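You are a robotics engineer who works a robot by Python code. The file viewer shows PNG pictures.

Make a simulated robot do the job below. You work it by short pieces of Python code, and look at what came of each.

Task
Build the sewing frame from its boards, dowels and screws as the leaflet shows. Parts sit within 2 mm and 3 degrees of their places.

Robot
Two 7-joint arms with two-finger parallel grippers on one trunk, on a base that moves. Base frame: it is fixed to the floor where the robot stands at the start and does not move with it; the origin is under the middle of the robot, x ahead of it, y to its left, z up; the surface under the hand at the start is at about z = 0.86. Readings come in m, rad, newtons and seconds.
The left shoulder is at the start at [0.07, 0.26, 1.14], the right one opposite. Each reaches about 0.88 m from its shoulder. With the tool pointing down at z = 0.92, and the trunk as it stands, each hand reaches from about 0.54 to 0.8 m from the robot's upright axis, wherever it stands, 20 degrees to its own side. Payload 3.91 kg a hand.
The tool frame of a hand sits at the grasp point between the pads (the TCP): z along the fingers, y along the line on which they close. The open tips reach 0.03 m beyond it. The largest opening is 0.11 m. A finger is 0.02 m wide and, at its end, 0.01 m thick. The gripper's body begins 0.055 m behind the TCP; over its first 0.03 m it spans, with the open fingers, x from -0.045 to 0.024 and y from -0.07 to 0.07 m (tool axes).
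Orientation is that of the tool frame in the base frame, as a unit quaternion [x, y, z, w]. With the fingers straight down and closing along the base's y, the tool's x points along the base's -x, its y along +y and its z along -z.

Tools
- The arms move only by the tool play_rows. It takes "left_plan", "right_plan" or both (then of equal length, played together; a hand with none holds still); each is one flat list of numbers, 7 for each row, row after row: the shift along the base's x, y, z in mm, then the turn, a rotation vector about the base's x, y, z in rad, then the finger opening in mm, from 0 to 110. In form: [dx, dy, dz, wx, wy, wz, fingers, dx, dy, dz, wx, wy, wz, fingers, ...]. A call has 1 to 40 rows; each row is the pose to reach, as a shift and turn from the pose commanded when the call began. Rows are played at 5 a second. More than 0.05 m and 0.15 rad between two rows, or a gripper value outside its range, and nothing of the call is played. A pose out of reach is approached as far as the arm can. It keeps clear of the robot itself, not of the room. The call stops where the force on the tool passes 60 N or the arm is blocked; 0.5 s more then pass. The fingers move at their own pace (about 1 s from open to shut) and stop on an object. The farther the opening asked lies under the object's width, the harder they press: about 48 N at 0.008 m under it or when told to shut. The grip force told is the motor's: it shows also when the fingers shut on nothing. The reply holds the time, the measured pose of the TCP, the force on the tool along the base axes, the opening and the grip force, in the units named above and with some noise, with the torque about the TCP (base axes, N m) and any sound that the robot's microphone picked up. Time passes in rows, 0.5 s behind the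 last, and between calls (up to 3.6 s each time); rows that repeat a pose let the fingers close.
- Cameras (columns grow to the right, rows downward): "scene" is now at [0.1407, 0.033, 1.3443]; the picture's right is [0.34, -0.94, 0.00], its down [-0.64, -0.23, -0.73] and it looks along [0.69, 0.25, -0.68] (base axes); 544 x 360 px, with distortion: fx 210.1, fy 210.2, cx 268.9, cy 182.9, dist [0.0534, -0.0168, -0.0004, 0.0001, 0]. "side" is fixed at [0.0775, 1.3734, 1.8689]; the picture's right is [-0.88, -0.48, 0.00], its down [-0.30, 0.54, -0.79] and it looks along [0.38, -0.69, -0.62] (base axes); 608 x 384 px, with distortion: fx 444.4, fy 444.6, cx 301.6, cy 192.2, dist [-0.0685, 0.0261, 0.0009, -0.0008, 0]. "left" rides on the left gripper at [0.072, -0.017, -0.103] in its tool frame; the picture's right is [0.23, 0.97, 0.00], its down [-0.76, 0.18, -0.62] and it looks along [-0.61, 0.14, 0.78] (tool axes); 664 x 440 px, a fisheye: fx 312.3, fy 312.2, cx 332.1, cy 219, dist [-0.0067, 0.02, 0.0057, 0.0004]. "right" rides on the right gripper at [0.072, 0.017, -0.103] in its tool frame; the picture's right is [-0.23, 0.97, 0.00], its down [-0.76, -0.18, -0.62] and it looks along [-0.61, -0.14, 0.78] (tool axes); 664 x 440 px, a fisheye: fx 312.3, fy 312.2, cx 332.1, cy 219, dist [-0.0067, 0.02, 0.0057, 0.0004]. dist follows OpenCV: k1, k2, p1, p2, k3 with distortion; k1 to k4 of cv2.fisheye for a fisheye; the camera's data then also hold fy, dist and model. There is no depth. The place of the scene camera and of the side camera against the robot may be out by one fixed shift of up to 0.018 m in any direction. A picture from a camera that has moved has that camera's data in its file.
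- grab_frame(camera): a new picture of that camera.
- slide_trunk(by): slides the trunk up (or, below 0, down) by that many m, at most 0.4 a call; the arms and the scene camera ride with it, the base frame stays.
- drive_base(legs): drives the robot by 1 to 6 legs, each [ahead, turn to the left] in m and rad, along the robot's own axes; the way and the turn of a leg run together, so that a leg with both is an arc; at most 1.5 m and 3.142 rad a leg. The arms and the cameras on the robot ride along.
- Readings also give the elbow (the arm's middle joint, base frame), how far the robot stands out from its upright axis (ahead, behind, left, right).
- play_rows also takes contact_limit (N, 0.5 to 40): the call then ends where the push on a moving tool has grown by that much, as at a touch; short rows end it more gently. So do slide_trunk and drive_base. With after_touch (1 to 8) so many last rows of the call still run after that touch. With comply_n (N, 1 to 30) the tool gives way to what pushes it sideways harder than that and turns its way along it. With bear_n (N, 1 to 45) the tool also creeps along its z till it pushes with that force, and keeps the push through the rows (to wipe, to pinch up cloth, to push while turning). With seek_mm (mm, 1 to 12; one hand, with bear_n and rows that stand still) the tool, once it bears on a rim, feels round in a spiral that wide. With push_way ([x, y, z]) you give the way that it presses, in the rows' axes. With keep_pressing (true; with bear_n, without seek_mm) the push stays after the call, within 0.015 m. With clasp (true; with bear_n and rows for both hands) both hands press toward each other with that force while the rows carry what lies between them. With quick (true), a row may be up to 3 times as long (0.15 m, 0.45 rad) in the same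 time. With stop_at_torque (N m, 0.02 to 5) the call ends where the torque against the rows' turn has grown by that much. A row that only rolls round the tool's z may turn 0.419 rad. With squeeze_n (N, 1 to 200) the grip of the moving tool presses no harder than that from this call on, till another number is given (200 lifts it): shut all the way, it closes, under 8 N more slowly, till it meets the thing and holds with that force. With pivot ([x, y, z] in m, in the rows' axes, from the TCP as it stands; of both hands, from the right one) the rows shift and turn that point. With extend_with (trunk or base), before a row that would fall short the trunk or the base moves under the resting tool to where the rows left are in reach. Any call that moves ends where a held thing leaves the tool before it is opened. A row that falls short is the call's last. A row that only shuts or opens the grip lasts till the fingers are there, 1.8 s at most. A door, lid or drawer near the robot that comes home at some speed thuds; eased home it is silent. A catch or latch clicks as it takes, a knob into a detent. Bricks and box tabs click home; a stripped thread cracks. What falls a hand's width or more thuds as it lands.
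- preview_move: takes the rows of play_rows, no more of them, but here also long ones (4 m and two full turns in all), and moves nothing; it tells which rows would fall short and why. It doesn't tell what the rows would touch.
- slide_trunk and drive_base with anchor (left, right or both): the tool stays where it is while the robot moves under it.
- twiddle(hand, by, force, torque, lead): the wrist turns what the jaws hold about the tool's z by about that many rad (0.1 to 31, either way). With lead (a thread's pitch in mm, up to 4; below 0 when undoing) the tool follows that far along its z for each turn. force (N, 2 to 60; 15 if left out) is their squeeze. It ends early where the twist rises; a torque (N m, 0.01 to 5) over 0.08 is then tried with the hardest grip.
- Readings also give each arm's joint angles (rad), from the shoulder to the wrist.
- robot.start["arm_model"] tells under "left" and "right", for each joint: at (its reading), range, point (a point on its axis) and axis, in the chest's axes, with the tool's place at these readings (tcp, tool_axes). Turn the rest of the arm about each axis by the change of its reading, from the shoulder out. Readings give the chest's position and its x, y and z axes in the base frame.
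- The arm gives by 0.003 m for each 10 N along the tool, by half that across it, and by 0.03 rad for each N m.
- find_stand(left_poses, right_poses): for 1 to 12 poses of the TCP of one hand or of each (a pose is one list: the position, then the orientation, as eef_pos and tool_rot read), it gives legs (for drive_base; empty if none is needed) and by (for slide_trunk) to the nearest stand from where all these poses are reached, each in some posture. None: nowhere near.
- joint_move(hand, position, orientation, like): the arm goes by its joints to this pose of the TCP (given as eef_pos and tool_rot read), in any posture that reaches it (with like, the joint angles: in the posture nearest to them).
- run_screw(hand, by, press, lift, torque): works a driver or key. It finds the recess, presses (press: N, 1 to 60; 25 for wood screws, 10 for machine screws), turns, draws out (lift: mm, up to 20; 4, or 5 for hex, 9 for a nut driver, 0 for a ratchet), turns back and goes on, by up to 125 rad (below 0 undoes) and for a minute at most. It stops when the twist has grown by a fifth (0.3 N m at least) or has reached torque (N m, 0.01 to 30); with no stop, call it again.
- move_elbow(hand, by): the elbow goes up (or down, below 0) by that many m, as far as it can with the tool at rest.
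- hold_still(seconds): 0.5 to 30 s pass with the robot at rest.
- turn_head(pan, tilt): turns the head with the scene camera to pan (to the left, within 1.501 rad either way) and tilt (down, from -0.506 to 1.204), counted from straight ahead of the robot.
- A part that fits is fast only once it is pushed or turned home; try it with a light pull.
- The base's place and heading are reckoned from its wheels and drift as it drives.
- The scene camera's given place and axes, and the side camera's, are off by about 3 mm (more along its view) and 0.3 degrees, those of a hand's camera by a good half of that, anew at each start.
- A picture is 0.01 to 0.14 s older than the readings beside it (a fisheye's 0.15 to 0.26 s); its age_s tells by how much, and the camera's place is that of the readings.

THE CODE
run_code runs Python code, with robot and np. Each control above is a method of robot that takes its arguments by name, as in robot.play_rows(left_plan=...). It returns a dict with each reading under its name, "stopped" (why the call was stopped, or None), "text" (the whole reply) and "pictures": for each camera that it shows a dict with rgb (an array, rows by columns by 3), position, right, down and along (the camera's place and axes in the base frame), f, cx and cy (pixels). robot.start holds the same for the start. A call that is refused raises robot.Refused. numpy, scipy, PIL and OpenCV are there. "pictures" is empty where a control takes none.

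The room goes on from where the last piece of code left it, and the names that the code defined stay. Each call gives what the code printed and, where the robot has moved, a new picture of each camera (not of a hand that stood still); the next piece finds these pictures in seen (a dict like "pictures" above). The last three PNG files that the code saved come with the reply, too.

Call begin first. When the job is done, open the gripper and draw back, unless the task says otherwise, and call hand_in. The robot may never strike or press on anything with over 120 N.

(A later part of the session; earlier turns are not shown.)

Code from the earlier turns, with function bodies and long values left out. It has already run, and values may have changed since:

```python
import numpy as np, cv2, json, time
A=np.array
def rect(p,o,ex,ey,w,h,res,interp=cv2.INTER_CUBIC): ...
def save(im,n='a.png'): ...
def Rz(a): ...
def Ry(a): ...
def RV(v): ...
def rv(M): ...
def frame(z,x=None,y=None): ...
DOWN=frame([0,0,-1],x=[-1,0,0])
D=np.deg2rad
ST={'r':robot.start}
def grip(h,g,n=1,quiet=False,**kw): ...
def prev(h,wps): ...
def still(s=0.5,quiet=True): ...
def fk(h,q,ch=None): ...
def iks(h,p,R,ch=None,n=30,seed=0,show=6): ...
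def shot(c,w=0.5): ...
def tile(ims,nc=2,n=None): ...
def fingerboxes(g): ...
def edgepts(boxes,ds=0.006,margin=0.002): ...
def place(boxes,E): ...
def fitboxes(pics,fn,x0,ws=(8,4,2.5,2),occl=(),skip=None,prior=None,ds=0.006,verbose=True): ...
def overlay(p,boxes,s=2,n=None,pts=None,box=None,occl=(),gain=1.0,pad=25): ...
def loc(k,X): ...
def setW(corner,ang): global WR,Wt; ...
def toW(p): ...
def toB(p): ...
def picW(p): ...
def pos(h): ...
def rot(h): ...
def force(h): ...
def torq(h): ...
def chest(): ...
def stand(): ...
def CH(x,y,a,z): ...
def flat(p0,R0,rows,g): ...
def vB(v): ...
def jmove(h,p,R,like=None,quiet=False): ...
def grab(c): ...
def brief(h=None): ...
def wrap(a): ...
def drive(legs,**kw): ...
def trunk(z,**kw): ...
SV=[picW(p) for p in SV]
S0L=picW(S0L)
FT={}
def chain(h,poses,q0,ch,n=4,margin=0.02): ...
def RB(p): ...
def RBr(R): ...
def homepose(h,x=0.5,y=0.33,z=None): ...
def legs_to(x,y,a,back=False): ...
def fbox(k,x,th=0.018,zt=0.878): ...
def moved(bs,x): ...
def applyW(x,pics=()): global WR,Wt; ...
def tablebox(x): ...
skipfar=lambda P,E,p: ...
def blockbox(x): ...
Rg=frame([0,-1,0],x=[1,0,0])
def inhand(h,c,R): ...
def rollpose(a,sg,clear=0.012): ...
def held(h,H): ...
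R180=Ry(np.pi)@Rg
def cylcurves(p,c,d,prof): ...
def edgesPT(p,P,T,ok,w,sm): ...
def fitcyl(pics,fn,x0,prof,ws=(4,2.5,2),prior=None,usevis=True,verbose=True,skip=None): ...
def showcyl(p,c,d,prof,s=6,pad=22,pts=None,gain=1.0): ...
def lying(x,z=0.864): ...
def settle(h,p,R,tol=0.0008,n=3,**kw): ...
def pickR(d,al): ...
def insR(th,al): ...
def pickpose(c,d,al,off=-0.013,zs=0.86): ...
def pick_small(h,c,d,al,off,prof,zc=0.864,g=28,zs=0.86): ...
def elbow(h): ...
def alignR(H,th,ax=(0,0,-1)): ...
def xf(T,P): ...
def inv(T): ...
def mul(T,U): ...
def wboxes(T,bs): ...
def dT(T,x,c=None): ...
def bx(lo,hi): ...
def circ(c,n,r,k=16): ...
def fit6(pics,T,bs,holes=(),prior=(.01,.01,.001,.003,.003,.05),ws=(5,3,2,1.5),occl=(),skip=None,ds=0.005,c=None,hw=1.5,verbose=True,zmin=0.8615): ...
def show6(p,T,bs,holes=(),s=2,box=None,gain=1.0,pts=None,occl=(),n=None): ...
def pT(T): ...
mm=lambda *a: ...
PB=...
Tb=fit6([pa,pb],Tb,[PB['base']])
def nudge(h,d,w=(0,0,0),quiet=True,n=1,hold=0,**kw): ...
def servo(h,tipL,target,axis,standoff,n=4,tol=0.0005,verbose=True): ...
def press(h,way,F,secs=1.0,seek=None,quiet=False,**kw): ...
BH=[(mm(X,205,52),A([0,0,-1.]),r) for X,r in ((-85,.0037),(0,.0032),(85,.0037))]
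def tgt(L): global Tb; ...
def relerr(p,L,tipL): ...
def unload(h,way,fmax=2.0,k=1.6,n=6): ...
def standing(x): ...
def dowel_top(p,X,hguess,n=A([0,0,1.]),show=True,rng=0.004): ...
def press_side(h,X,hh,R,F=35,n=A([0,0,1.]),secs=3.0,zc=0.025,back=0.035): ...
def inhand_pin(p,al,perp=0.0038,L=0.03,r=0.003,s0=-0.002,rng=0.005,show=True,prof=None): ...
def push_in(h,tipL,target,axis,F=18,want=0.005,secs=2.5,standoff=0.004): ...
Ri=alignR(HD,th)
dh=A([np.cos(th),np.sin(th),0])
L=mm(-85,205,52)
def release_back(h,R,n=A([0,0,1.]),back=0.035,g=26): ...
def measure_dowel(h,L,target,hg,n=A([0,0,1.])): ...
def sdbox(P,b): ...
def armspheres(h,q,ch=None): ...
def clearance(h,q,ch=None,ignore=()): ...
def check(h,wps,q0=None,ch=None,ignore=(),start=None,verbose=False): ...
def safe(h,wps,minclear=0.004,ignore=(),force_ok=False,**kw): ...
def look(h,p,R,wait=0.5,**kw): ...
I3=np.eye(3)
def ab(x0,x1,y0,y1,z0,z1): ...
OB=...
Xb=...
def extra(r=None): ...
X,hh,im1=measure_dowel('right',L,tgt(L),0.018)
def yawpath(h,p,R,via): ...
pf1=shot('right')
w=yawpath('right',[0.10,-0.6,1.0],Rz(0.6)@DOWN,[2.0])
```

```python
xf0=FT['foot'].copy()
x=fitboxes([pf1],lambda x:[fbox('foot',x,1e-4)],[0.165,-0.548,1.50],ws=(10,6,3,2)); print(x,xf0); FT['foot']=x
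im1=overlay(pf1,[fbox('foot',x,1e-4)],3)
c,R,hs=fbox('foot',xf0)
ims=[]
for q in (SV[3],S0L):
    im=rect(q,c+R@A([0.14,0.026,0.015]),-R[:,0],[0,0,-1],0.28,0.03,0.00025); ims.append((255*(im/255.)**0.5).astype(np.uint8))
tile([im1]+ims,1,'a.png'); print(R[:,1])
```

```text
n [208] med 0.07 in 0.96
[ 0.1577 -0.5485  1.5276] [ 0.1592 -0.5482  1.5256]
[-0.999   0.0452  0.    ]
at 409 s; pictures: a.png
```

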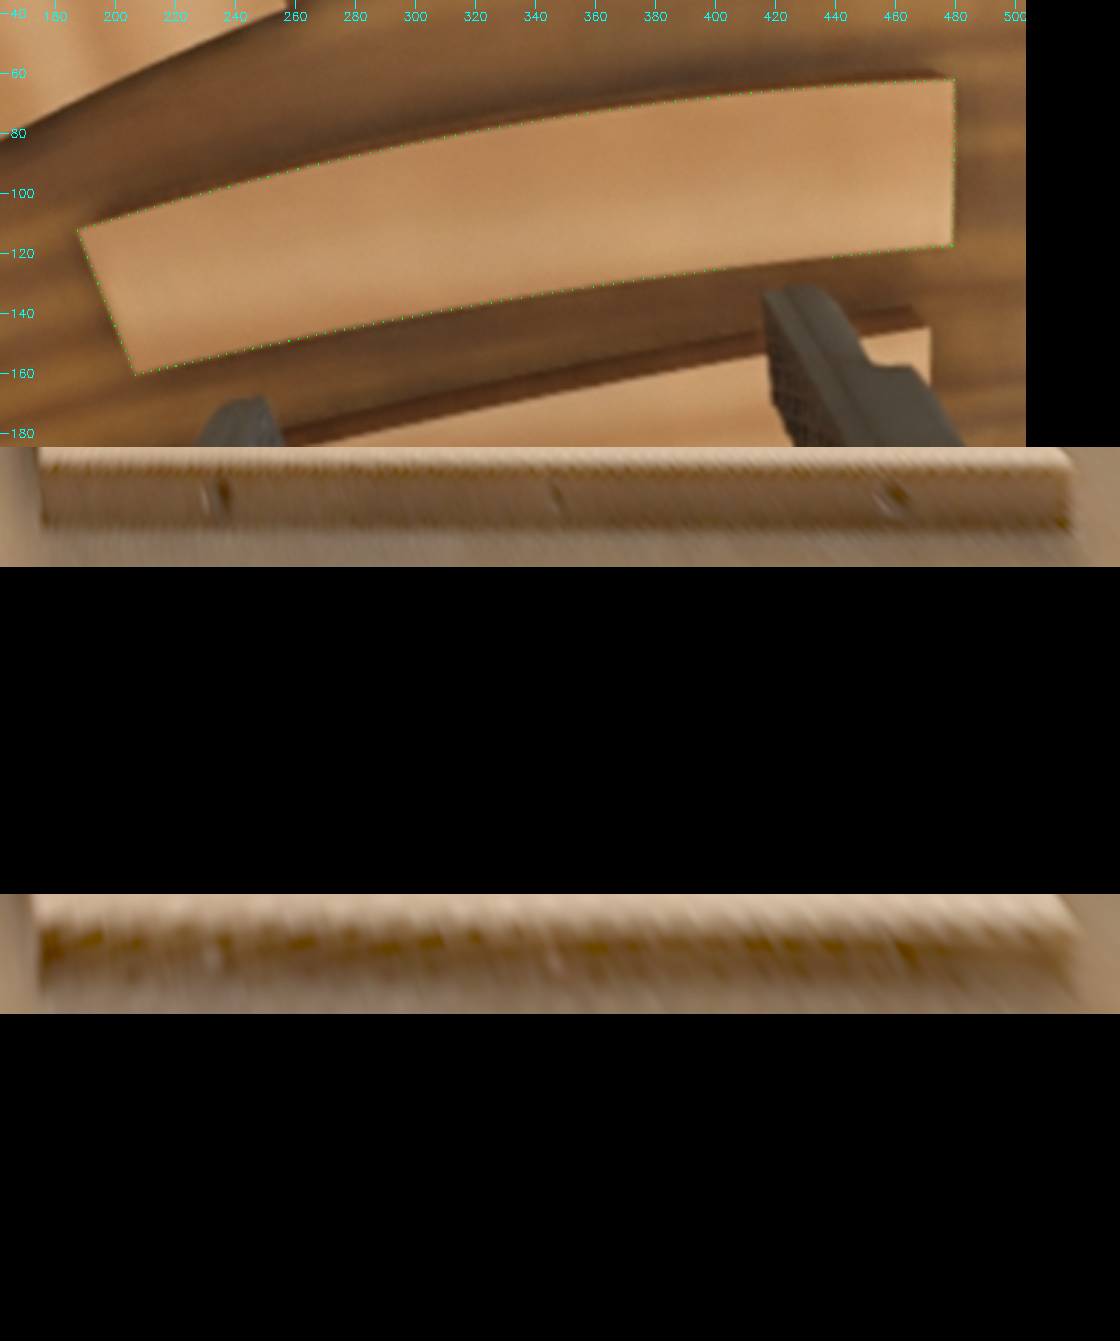

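```python
c,R,hs=fbox('foot',FT['foot']); u=R[:,0]
Rk=frame([0,0,-1],x=-u); P=c+u*0.06; P[2]=0.892
safe('right',yawpath('right',P+A([0,0,0.05]),Rk,[2.3]),g=72,quiet=True)
p=shot('right'); x=fitboxes([p],lambda x:[fbox('foot',x,1e-4)],FT['foot'],ws=(4,2),prior=[.003,.003,.01]); print(x)
c,R,hs=fbox('foot',x); u=R[:,0]; Rk=frame([0,0,-1],x=-u); P=c+u*0.06; P[2]=0.892
safe('right',[(P+A([0,0,0.022]),Rk)],quiet=True); settle('right',P+A([0,0,0.022]),Rk)
safe('right',[(P,Rk)],step=0.005,contact_limit=4)
grip('right',0,2)
# foot frame in product axes: Z (up in the product) points to the hole edge
Rf=np.stack([u,np.cross(R[:,1],u),R[:,1]],1); Tf=(c-Rf@PB['foot'][0],Rf)
def toolT(h): return (pos(h),rot(h))
Hf=mul(inv(toolT('right')),Tf); print(pT(Hf),xf(Hf,PB['foot'][0]))
OB.pop('foot')
nudge('right',[0,0,0.06],n=5); still(0.5); brief('right')
psi=D(75); Rh=Rz(psi)@Ry(-np.pi/2)@Rz(np.pi/2)@DOWN
Cc=A([0.31,-0.24,1.0]); Ph=Cc-Rh@xf(Hf,PB['foot'][0]); print(Ph,Rh)
w=[(pos('right')+A([0,0.05,0.1]),None),(Ph,Rh)]; check('right',w,verbose=True); print(prev('right',w))
```

```text
n [118] med 0.21 in 1.00
[ 0.1573 -0.5483  1.5245]
right p [ 0.1593 -0.4891  0.8915] z [-0.002 -0.001 -1.   ] x [-0.045 -0.999  0.001] gap 0.0719 0.0 F [ 0.3 -0.3  0.7] T [ 0.01 -0.01  0.02] j [ 1.63  0.57 -2.15  2.19 -1.08 -0.26  1.58]
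right p [ 0.1589 -0.4892  0.8913] z [ 0.005  0.004 -1.   ] x [-0.047 -0.999 -0.004] gap 0.0515 48.3 F [0.  0.1 0.2] T [-0.21 -0.02 -0.07] j [ 1.61  0.57 -2.17  2.17 -1.06 -0.29  1.57]
o [ 0.0583 -0.028  -0.1828] X [-1.      0.0002  0.0041] Y [0.0041 0.0044 1.    ] Z [ 0.0002  1.     -0.0044] [ 0.0592 -0.0011  0.0221]
right p [ 0.1595 -0.4885  0.9528] z [ 0.006  0.005 -1.   ] x [-0.045 -0.999 -0.005] gap 0.0515 47.7 F [ 0.2 -0.  -1.7] T [ 0.07  0.02 -0.03] j [ 1.75  0.59 -2.11  2.28 -1.13 -0.17  1.66]
[ 0.2471 -0.246   0.9989] [[ 0.9659 -0.      0.2588]
 [-0.2588 -0.      0.9659]
 [-0.     -1.     -0.    ]]
{'clear': 0.05, 'part': 'forearm', 'what': 'LU', 'err': 0.0, 'elbow': 1.067, 'q': array([ 0.86,  0.64, -1.53,  1.87,  0.13,  0.13, -0.66]), 'tight': [(4, 0.05)]}
every row is in reach
at 420 s; pictures: scene, right, side
```

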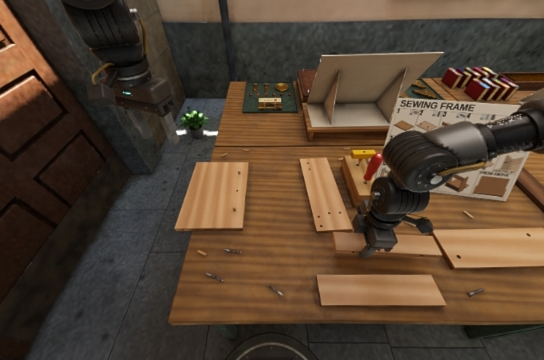

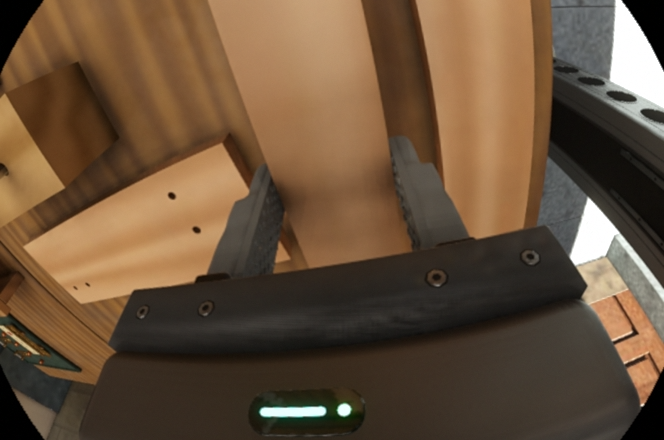

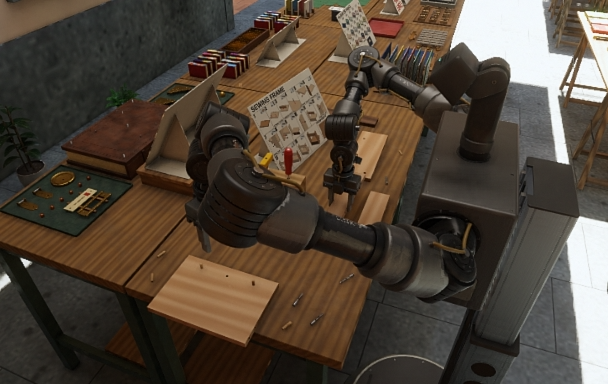

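```python
lib18=r'''
HELD={'left':None,'right':None}
def sethold(h,bs):
    HELD[h]=None if bs is None else place(bs,edgepts(bs,0.025,0.0001))[0]
_armspheres=armspheres
def armspheres(h,q,ch=None):
    S,el=_armspheres(h,q,ch)
    if HELD[h] is not None:
        tp,tR,_,_=fk(h,q,ch); S=S+[(tp+HELD[h]@tR.T,0.0,'held')]
    return S,el
def toolT(h): return (pos(h),rot(h))
'''
open('lib18.py','w').write(lib18); exec(lib18)
Hf=(Hf[0]+A([0,0.0011,0]),Hf[1])
sethold('right',wboxes(Hf,[PB['foot']]))
Cc=A([0.32,-0.24,1.05]); Ph=Cc-Rh@xf(Hf,PB['foot'][0])
w=[(pos('right')+A([0.02,0.08,0.08]),None),(Ph,Rh)]; check('right',w,verbose=True)
safe('right',w); settle('right',Ph,Rh); print(elbow('right'))
Tf=mul(toolT('right'),Hf); print(pT(Tf))
cF=xf(Tf,PB['foot'][0]); uF=Tf[1][:,0]; uF=uF*np.sign(uF[0])
Rl_=frame([0,0,-1],x=-uF); Pl=cF+A([0,0,0.026-0.038+0.03])
w=[(Pl+A([0,0,0.09]),Rl_)]; check('left',w,verbose=True); print(prev('left',w+[(Pl,Rl_)]))
```

```text
{'clear': 0.052, 'part': 'held', 'what': 'block', 'err': 0.0, 'elbow': 1.101, 'q': array([ 0.98,  0.66, -1.55,  1.95,  0.13,  0.06, -0.56]), 'tight': []}
right p [ 0.2586 -0.2476  1.049 ] z [ 0.26   0.966 -0.008] x [ 0.966 -0.26  -0.008] gap 0.0515 48.0 F [ 0.7  0.1 -0.5] T [ 0.01  0.1  -0.02] j [ 0.99  0.66 -1.57  1.95  0.13  0.05 -0.55]
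[ 0.1059 -0.7141  1.1025]
o [ 0.2682 -0.4378  1.0761] X [-0.9664  0.257   0.0013] Y [ 0.257   0.9664 -0.0017] Z [-0.0017 -0.0013 -1.    ]
{'clear': 0.276, 'part': 'body', 'what': 'red', 'err': 0.0, 'elbow': 1.438, 'q': array([ 2.04, -0.05, -1.89,  1.3 , -1.37,  0.54,  2.64]), 'tight': [(5, 0.03)]}
every row is in reach
at 426 s; pictures: scene, right, side
```

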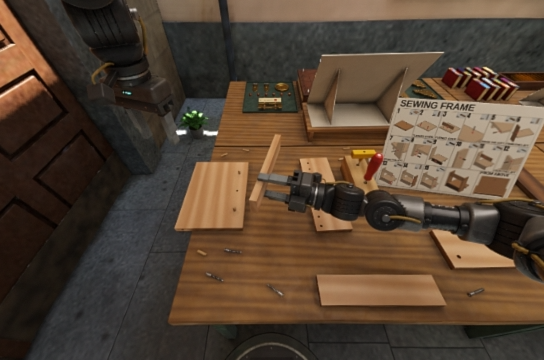

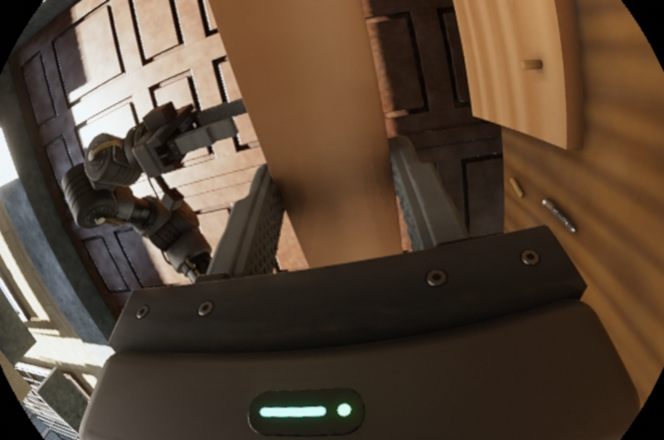

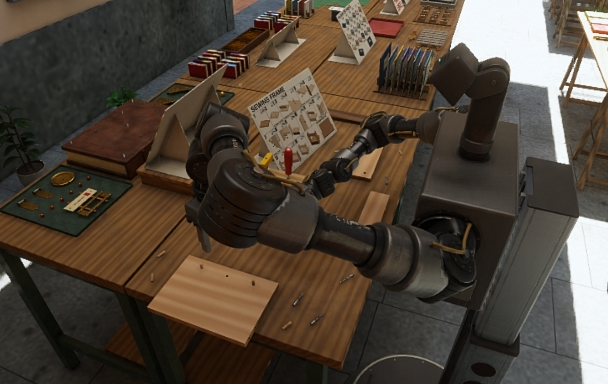

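```python
safe('left',[(Pl+A([0,0,0.11]),Rl_)],g=44); 
p=shot('left')
T1=fit6([p],Tf,[PB['foot']],prior=(.004,.004,.002,.01,.01,.02),c=cF); print(xf(T1,PB['foot'][0]),cF)
im1=show6(p,T1,[PB['foot']],s=3)
safe('left',[(Pl+A([0,0,0.05]),Rl_)]); p2=shot('left')
T2=fit6([p2],Tf,[PB['foot']],prior=(.004,.004,.002,.01,.01,.02),c=cF); print(xf(T2,PB['foot'][0]),pT(T2))
tile([im1,show6(p2,T2,[PB['foot']],s=3)],2,'a.png')
```

```text
left p [ 0.3218 -0.2406  1.1766] z [-0.    -0.002 -1.   ] x [-0.968  0.25  -0.   ] gap 0.0442 0.1 F [-0.2 -0.1 -0.3] T [-0.01  0.   -0.01] j [ 2.14 -0.08 -2.02  1.32 -1.24  0.67  2.7 ]
fit n [111] med 0.17 in 0.95 d [-0.4  0.4 -1.4] [-0.34  0.1   0.12]
[ 0.3204 -0.2393  1.0483] [ 0.3209 -0.2397  1.0497]
left p [ 0.3211 -0.2381  1.1171] z [-0.    -0.002 -1.   ] x [-0.966  0.26  -0.   ] gap 0.0442 0.0 F [-0.7 -0.5  0. ] T [-0.   -0.02 -0.01] j [ 2.03 -0.05 -2.01  1.38 -1.2   0.54  2.74]
fit n [79] med 0.17 in 0.90 d [-0.  -0.  -0.5] [-0.16 -0.03  0.13]
[ 0.3209 -0.2398  1.0492] o [ 0.2686 -0.4379  1.0761] X [-0.967   0.2549  0.0002] Y [ 0.2549  0.967  -0.0042] Z [-0.0012 -0.0041 -1.    ]
at 431 s; pictures: scene, left, side, a.png
```

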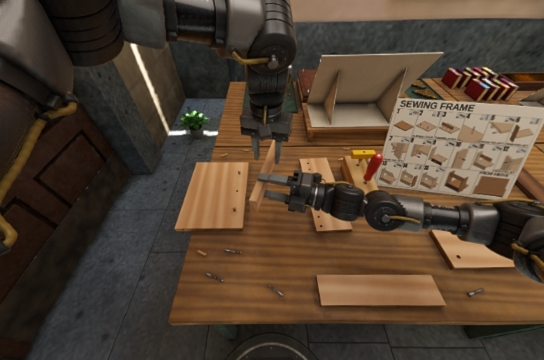

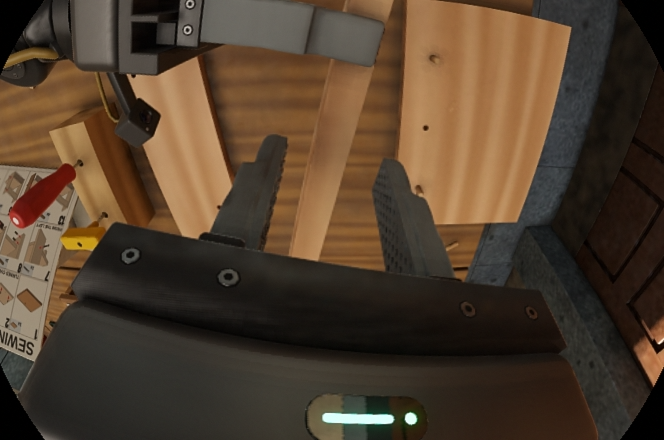

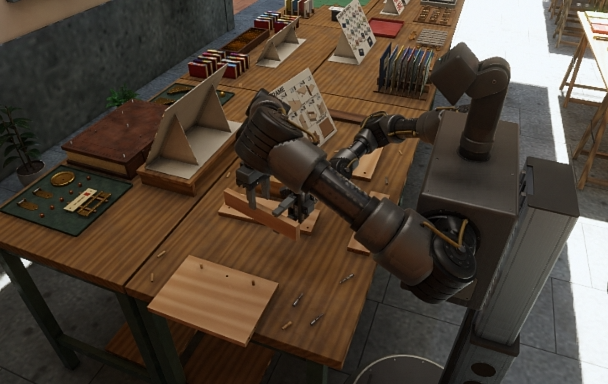

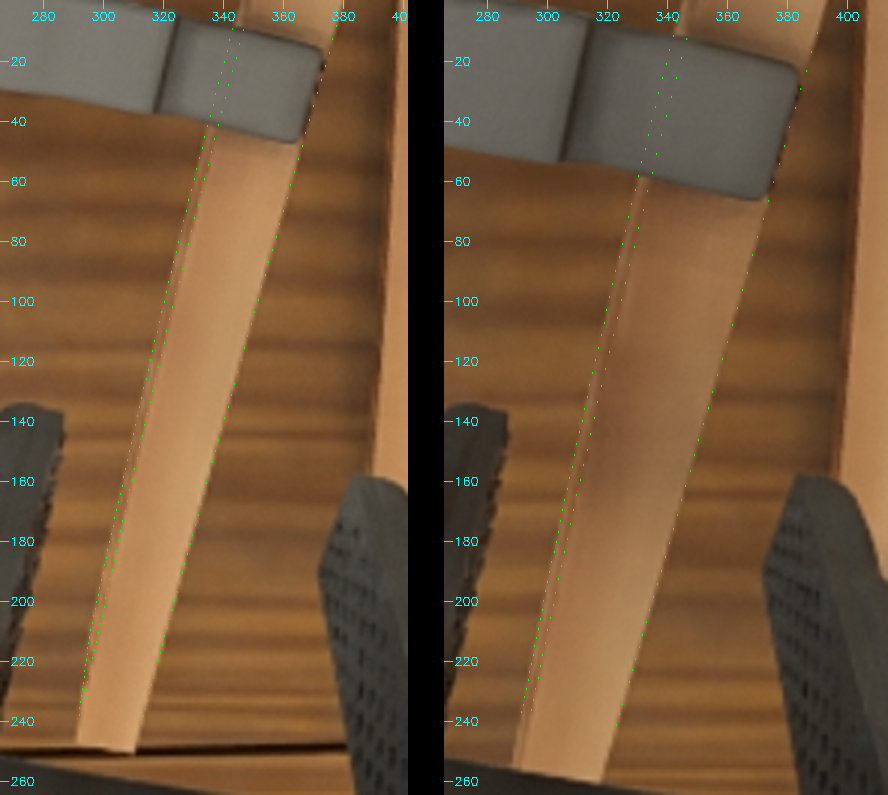

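```python
safe('left',[(Pl,Rl_)],step=0.01,contact_limit=4); settle('left',Pl,Rl_)
grip('left',0,2); still(0.5); brief('right')
Hfl=mul(inv(toolT('left')),mul(toolT('right'),Hf)); print(pT(Hfl),xf(Hfl,PB['foot'][0]))
grip('right',75,2,quiet=True); sethold('right',None)
nudge('right',-Rh[:,2]*0.07,n=4); 
pr_=shot('right'); pl_=grab('left')
T=fit6([pr_],mul((pl_['tp'],pl_['tR']),Hfl),[PB['foot']],prior=(.003,.003,.003,.02,.02,.02),c=cF)
H2=mul(inv((pl_['tp'],pl_['tR'])),T); print(pT(H2),xf(H2,PB['foot'][0]))
show6(pr_,T,[PB['foot']],s=3,n='a.png');
```

```text
left p [ 0.3211 -0.2393  1.0671] z [-0.002 -0.002 -1.   ] x [-0.966  0.26   0.002] gap 0.0442 0.1 F [-0.2  0.4 -0.4] T [ 0.01 -0.01 -0.02] j [ 1.94 -0.06 -2.05  1.4  -1.14  0.45  2.77]
left p [ 0.3231 -0.2412  1.0676] z [-0.006  0.001 -1.   ] x [-0.968  0.252  0.006] gap 0.0175 48.3 F [-0.1  0.5  0.1] T [-0.05 -0.   -0.07] j [ 1.94 -0.06 -2.04  1.38 -1.15  0.46  2.77]
right p [ 0.2582 -0.2453  1.0496] z [0.253 0.967 0.006] x [ 0.967 -0.253 -0.002] gap 0.0515 48.0 F [ 0.  -1.5 -2. ] T [0.01 0.09 0.01] j [ 0.99  0.65 -1.56  1.94  0.14  0.07 -0.55]
o [ 0.0036 -0.2034 -0.0077] X [1.     0.005  0.0045] Y [-0.005   1.     -0.0015] Z [-0.0045  0.0015  1.    ] [0.0025 0.0016 0.018 ]
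fit n [65] med 0.11 in 0.97 d [ 0.6 -1.1  0.2] [-0.08 -0.01 -0.24]
o [ 0.0036 -0.2043 -0.0081] X [0.9999 0.0093 0.005 ] Y [-0.0093  1.     -0.0002] Z [-0.005   0.0002  1.    ] [0.0016 0.0007 0.0178]
at 439 s; pictures: scene, right, left, side, a.png
```

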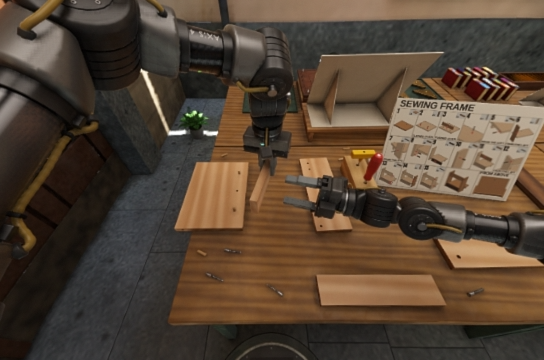

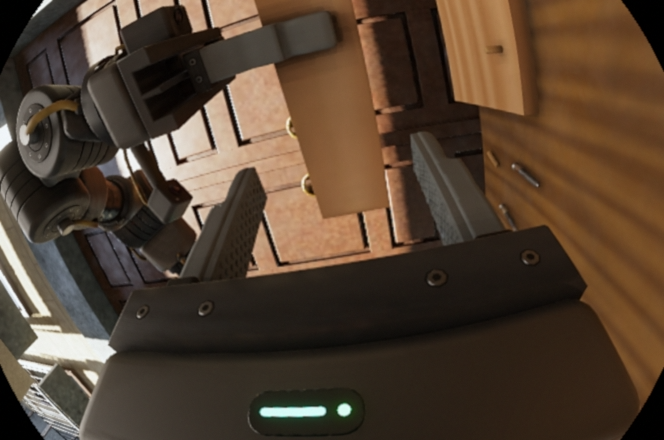

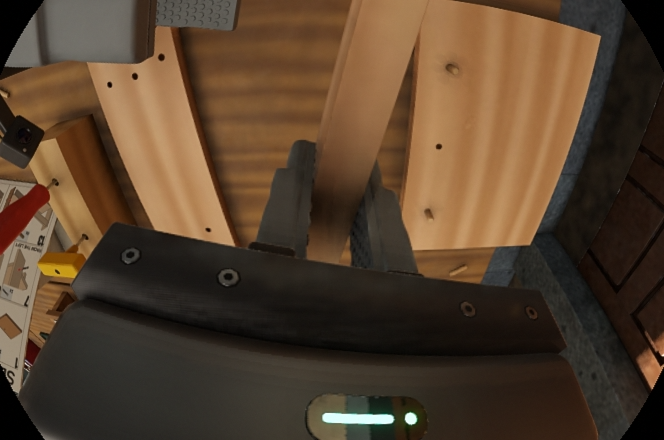

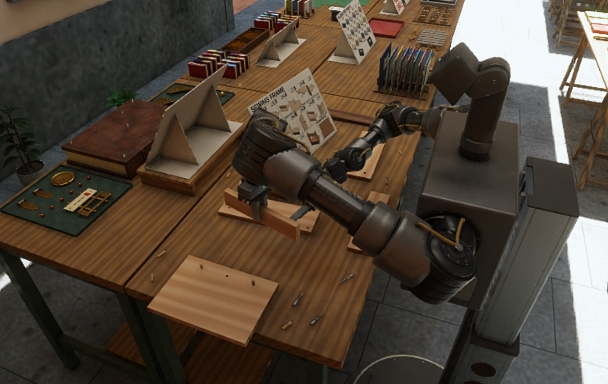

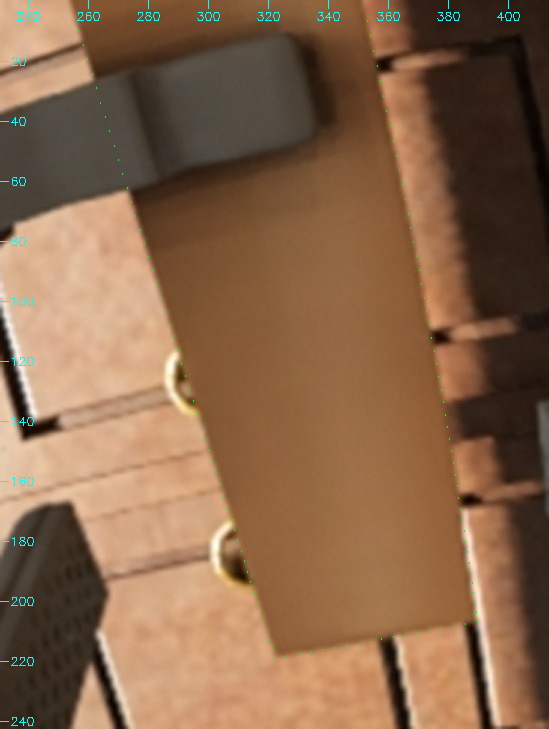

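```python
def Hfrom(R,cL,ct): return (A(ct)-R@cL,R)
Hfl=Hfrom(Ry(0.0045).T@np.diag([-1.,-1,1]),PB['foot'][0],[0.002,0,0.018])
sethold('left',wboxes(Hfl,[PB['foot']]))
Tb=fit6([pl_],Tb,[PB['base']],BH[1:2],occl=wboxes(mul((pl_['tp'],pl_['tR']),Hfl),[PB['foot']])); print(pT(Tb)); OB['base']=wboxes(Tb,[PB['base']])
def toolfor(T,H,off=(0,0,0)):
    U=mul((T[0]+A(off,float),T[1]),inv(H)); return U
Pt,Rt=toolfor(Tb,Hfl,[0,0,0.026]); print(Pt,Rt)
w=[(Pt+A([0,0,0.1]),Rt),(Pt,Rt)]; check('left',w,verbose=True)
safe('left',w,step=0.02)
Ro=insR(1.2,D(33)); Po=A([0.32,-0.27,0.975])
w=[(pos('right')+A([0,0,0.02]),None),(Po,Ro)]; check('right',w,verbose=True); print(prev('right',w))
```

```text
fit n [171] med 0.09 in 0.99 d [-0.2  0.2  0.7] [0.12 0.11 0.03]
o [0.3859 0.0763 0.9311] X [ 1.     -0.0026 -0.0012] Y [-0.0027 -1.     -0.0045] Z [-0.0012  0.0045 -1.    ]
[ 0.3874 -0.1286  0.9481] [[-1.      0.0027 -0.0057]
 [ 0.0026  1.      0.0045]
 [ 0.0057  0.0045 -1.    ]]
{'clear': 0.024, 'part': 'held', 'what': 'base', 'err': 0.0, 'elbow': 1.31, 'q': array([ 1.71,  0.08, -2.21,  1.17, -1.04,  0.36,  2.72]), 'tight': []}
left p [ 0.3868 -0.1273  0.9466] z [-0.004  0.004 -1.   ] x [-1.     0.007  0.004] gap 0.0175 47.6 F [ 0.3  0.2 -0.3] T [ 0.01  0.01 -0.01] j [ 1.66  0.1  -2.1   1.14 -1.13  0.3   2.65]
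{'clear': 0.057, 'part': 'forearm', 'what': 'red', 'err': 0.0, 'elbow': 1.133, 'q': array([ 1.37,  0.55, -1.86,  1.81, -0.2 , -0.17, -1.77]), 'tight': []}
every row is in reach
at 442 s; pictures: scene, left, side
```

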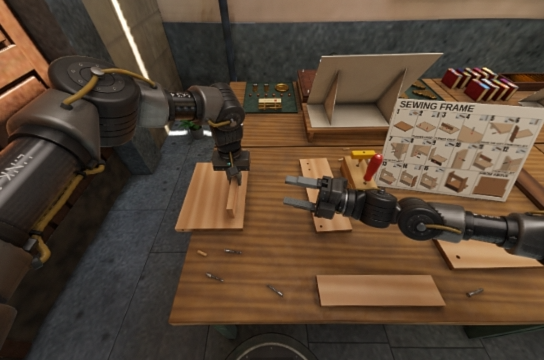

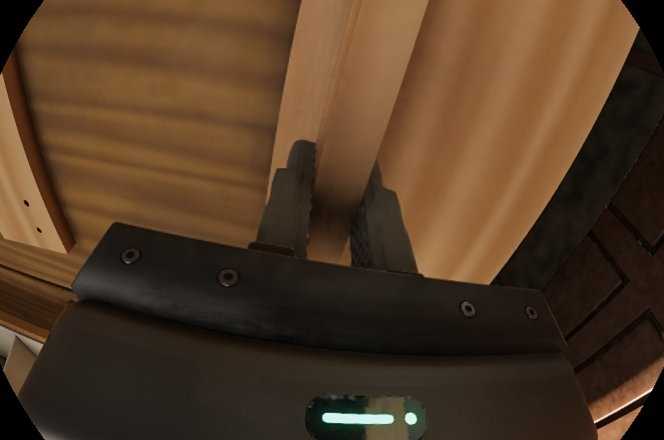

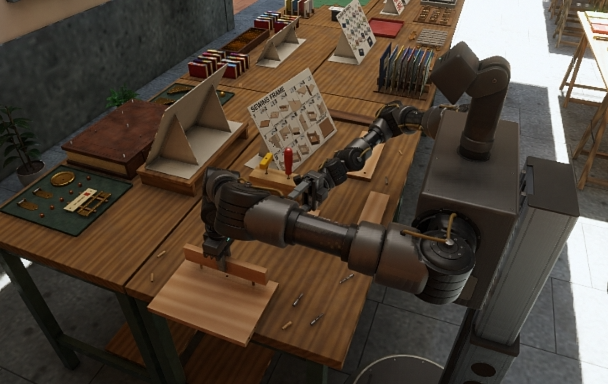

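```python
lib19=r'''
def flatten(T,cL=None,z=None):
    """snap the nearest axis to the vertical, keep the point cL, set its height"""
    R=T[1]; k=np.argmax(np.abs(R[2])); a=R[:,k]*np.sign(R[2,k]); w=np.cross(a,[0,0,1.]); Q=RV(w)
    cL=np.zeros(3) if cL is None else cL; c=xf(T,cL)
    if z is not None: c[2]=z
    return (c-Q@R@cL,Q@R)
def relpose(Ta,Tb_,cL):
    """where b's point cL lies against a's, and the turn, in world axes"""
    return xf(Tb_,cL)-xf(Ta,cL), rv(Tb_[1]@Ta[1].T)
def prel(Ta,Tb_,cL,tag=''):
    d,w=relpose(Ta,Tb_,cL); print(tag,'off',np.round(d*1000,2),'turn deg',np.round(np.rad2deg(w),2)); return d,w
'''
open('lib19.py','w').write(lib19); exec(lib19)
safe('right',w,g=110,quiet=True)
cL=mm(0,205,52)
def footrel():
    global Tb
    still(0.5); pr_=grab('right'); pl_=grab('left'); Tb=flatten(Tb,cL,0.878)
    Tf=mul((pl_['tp'],pl_['tR']),Hfl); fb=wboxes(Tf,[PB['foot']]); lf=[(pl_['tp']+pl_['tR']@c,pl_['tR'],hs) for c,R,hs in fingerboxes(0.018)]
    Tb1=fit6([pr_],Tb,[PB['base']],BH[1:2],occl=fb+lf,c=xf(Tb,cL),prior=(.005,.005,.001,.002,.002,.02))
    Tf1=fit6([pr_],Tf,[PB['foot']],occl=lf,c=xf(Tf,cL),prior=(.003,.003,.002,.004,.006,.01),ws=(4,2.5,1.5))
    Tb2=fit6([pl_],Tb,[PB['base']],occl=fb,c=xf(Tb,cL),prior=(.001,.005,.0006,.002,.002,.02))
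    a=prel(Tb1,Tf1,cL,'right'); b=prel(Tb2,Tf,cL,'left '); Tb=Tb1
    tile([overlay(pr_,wboxes(Tb1,[PB['base']])+wboxes(Tf1,[PB['foot']]),2.5),overlay(pl_,wboxes(Tb2,[PB['base']])+fb,2.2,box=(230,0,660,280))],1,'a.png')
    return a,b
a,b=footrel()
```

```text
fit n [133] med 0.08 in 0.99 d [ 0.6 -0.2 -0.3] [0.05 0.03 0.08]
fit n [103] med 0.26 in 0.94 d [ 0.1  2.6 -0.7] [ 0.07 -0.08  0.07]
fit n [60] med 0.05 in 1.00 d [-0.   0.1 -0.5] [-0.05 -0.   -0.1 ]
right off [-1.14  3.79 23.94] turn deg [ 0.24 -0.05 -0.22]
left  off [-0.61  0.87 24.78] turn deg [ 0.28  0.06 -0.12]
at 446 s; pictures: scene, right, side, a.png
```

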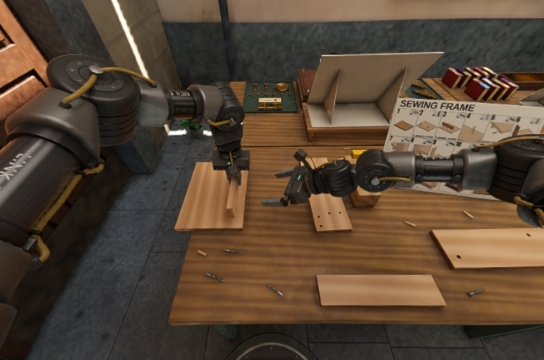

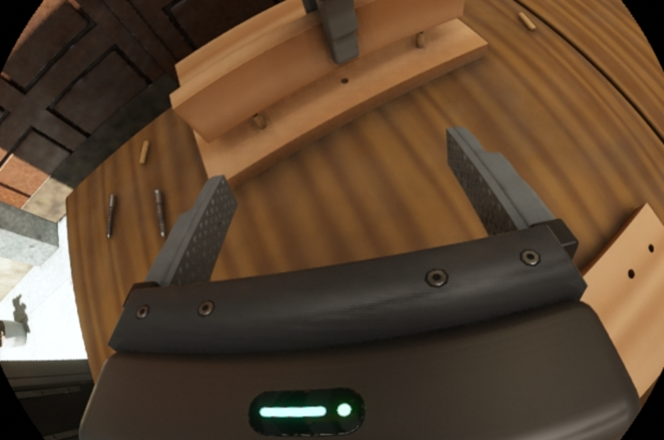

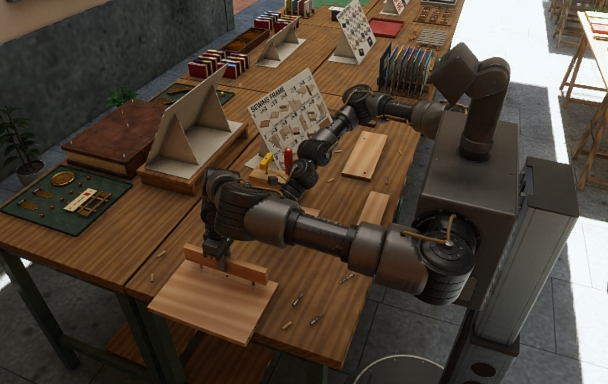

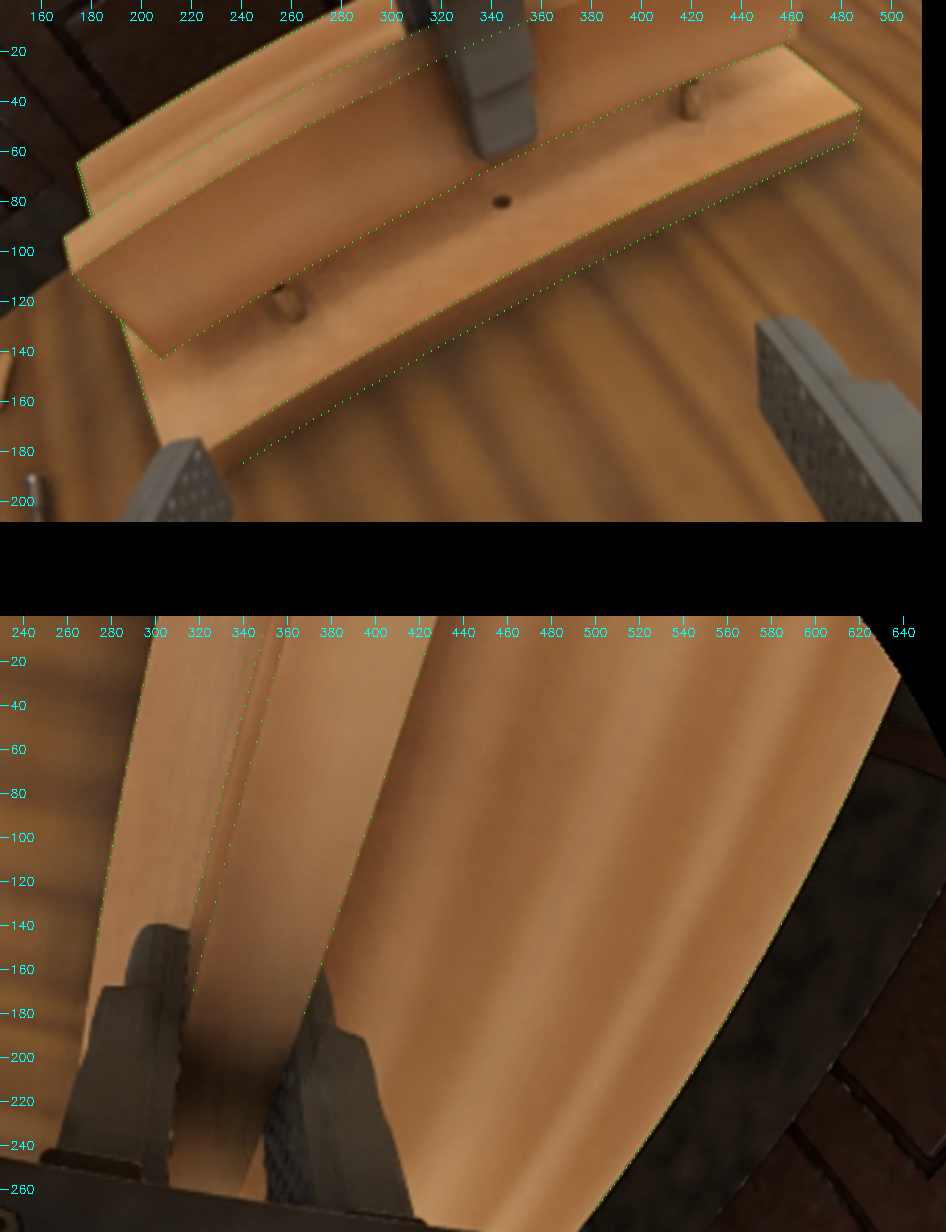

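```python
nudge('left',[0.0009,-0.0008,-0.003],w=D(A([-0.25,0,0.15])))
a,b=footrel()
nudge('left',[-a[0][0]*0.7,-b[0][1]*0.7,0],w=[0,0,-(a[1][2]+b[1][2])/2*0.7])
nudge('left',[0,0,-0.012],n=10,contact_limit=4,quiet=False)
a,b=footrel(); print(force('left'),torq('left'))
```

```text
fit n [135] med 0.07 in 0.99 d [-0.1  0.  -0.3] [0.05 0.03 0.01]
fit n [109] med 0.20 in 0.98 d [-0.2  2.8 -1. ] [ 0.08 -0.1   0.17]
fit n [59] med 0.05 in 1.00 d [-0.  -0.1 -0. ] [-0.    0.   -0.21]
right off [-0.5   2.3  21.34] turn deg [ 0.27 -0.08 -0.19]
left  off [-0.4  -0.32 22.02] turn deg [ 0.24  0.05 -0.15]
left p [ 0.3886 -0.1275  0.9361] z [-0.006  0.004 -1.   ] x [-1.    -0.001  0.006] gap 0.0175 47.7 F [-1.   0.8  4.2] T [ 0.03  0.09 -0.08] j [ 1.64  0.09 -2.1   1.11 -1.13  0.29  2.64]
fit n [137] med 0.07 in 0.97 d [0.3 0.1 0.2] [0.05 0.03 0.06]
fit n [113] med 0.17 in 0.96 d [-0.7  1.8 -0.5] [ 0.12 -0.04  0.02]
fit n [56] med 0.05 in 1.00 d [0.  0.5 0. ] [ 0.   -0.   -0.04]
right off [-0.57  2.25 12.94] turn deg [ 0.23 -0.12  0.02]
left  off [ 0.49  0.13 13.61] turn deg [ 0.16 -0.05  0.11]
[0.532 0.282 4.01 ] [-0.0046  0.041  -0.08  ]
at 451 s; pictures: scene, left, side, a.png
```

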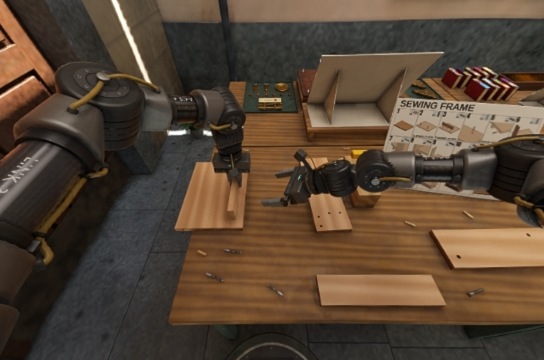

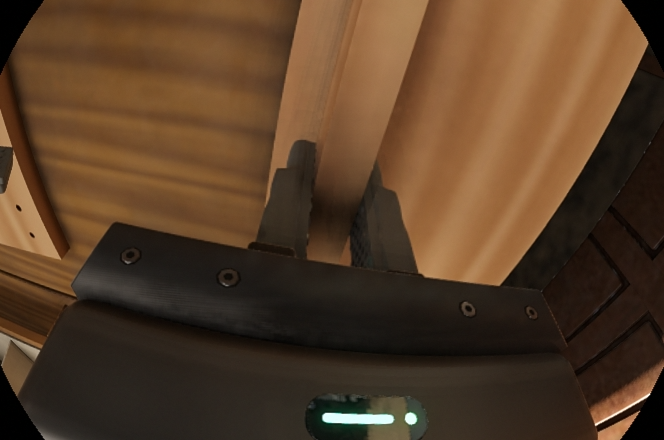

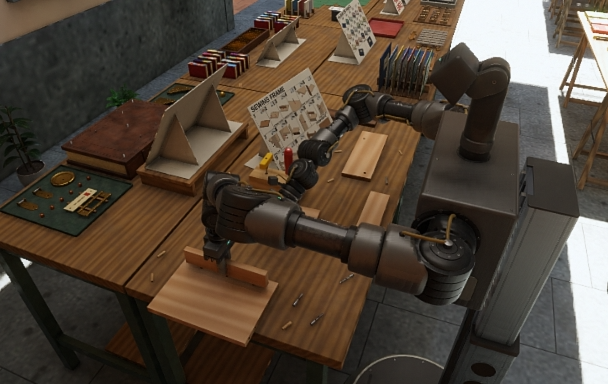

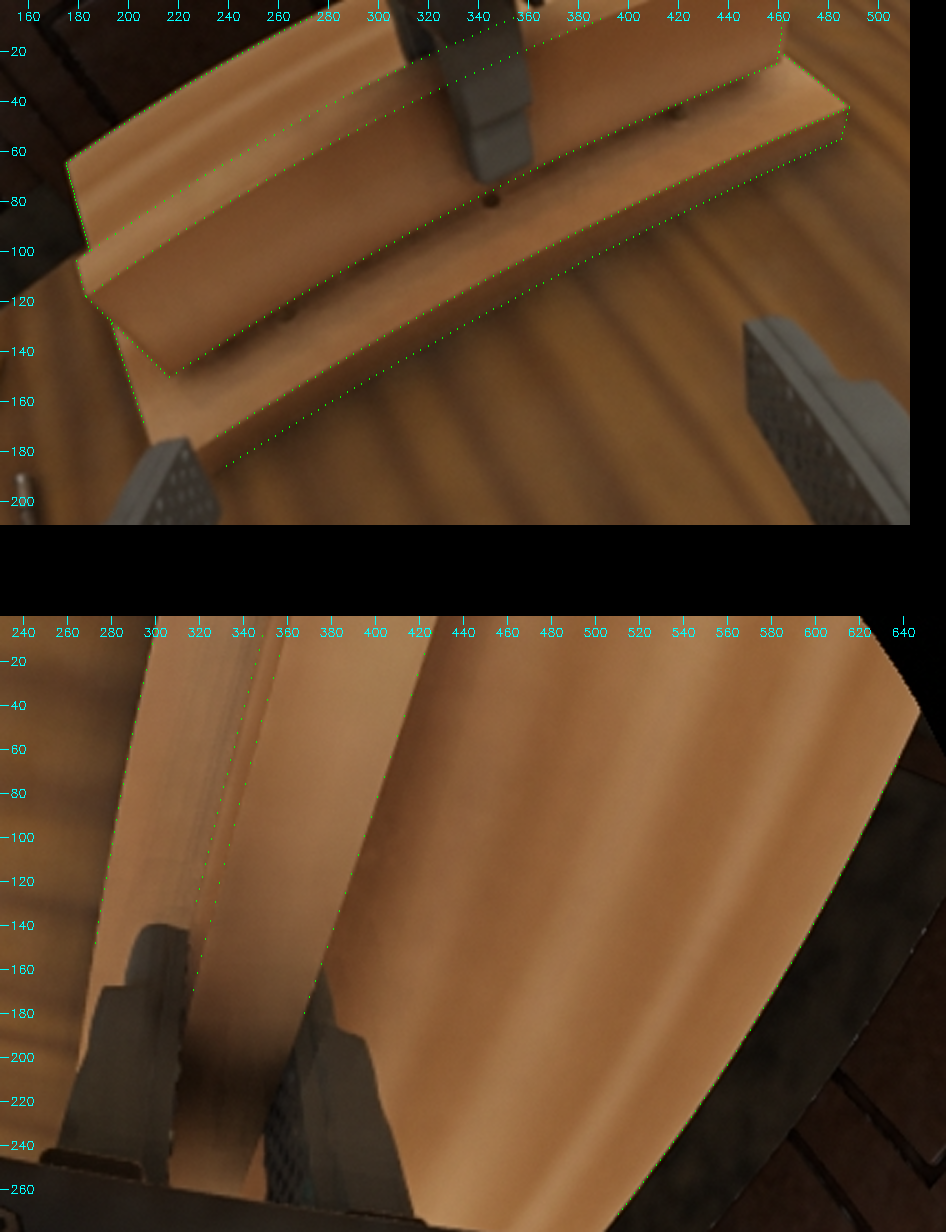

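```python
press('left',[0,0,-1],25,secs=3); a,b=footrel(); print(force('left'))
press('left',[0,0,-1],42,secs=4); a,b=footrel(); print(force('left'))
```

```text
press moved [-0.5 -1.6 -4.1] F [ 0.6  1.5 21.7] T [ 0.05  0.3  -0.04] None
fit n [136] med 0.10 in 0.97 d [ 0.6 -1.1  0.2] [ 0.08  0.01 -0.09]
fit n [109] med 0.15 in 0.97 d [-0.2  1.8 -1.7] [ 0.12 -0.05  0.04]
fit n [53] med 0.08 in 1.00 d [ 0.  -0.1  0.7] [ 0.07  0.02 -0.13]
right off [-0.92  2.91  8.01] turn deg [ 0.2  -0.05  0.14]
left  off [-0.11  0.1   9.23] turn deg [ 0.1  -0.01  0.14]
[ 0.4072  2.6696 24.37  ]
press moved [-0.2  0.2 -4.3] F [ 0.3  3.1 39.8] T [ 0.06  0.24 -0.07] None
fit n [128] med 0.08 in 0.98 d [ 0.1  0.8 -0. ] [0.07 0.03 0.1 ]
fit n [118] med 0.18 in 0.93 d [-0.1  2.6 -1.1] [ 0.12  0.06 -0.22]
fit n [51] med 0.07 in 1.00 d [0.  0.7 0.5] [ 0.05  0.01 -0.04]
right off [-0.69  2.61  4.96] turn deg [ 0.08 -0.5  -0.24]
left  off [-0.47  0.06  5.61] turn deg [-0.02 -0.53  0.12]
[ 0.1283  2.8481 41.74  ]
at 459 s; pictures: scene, right, left, side, a.png
```

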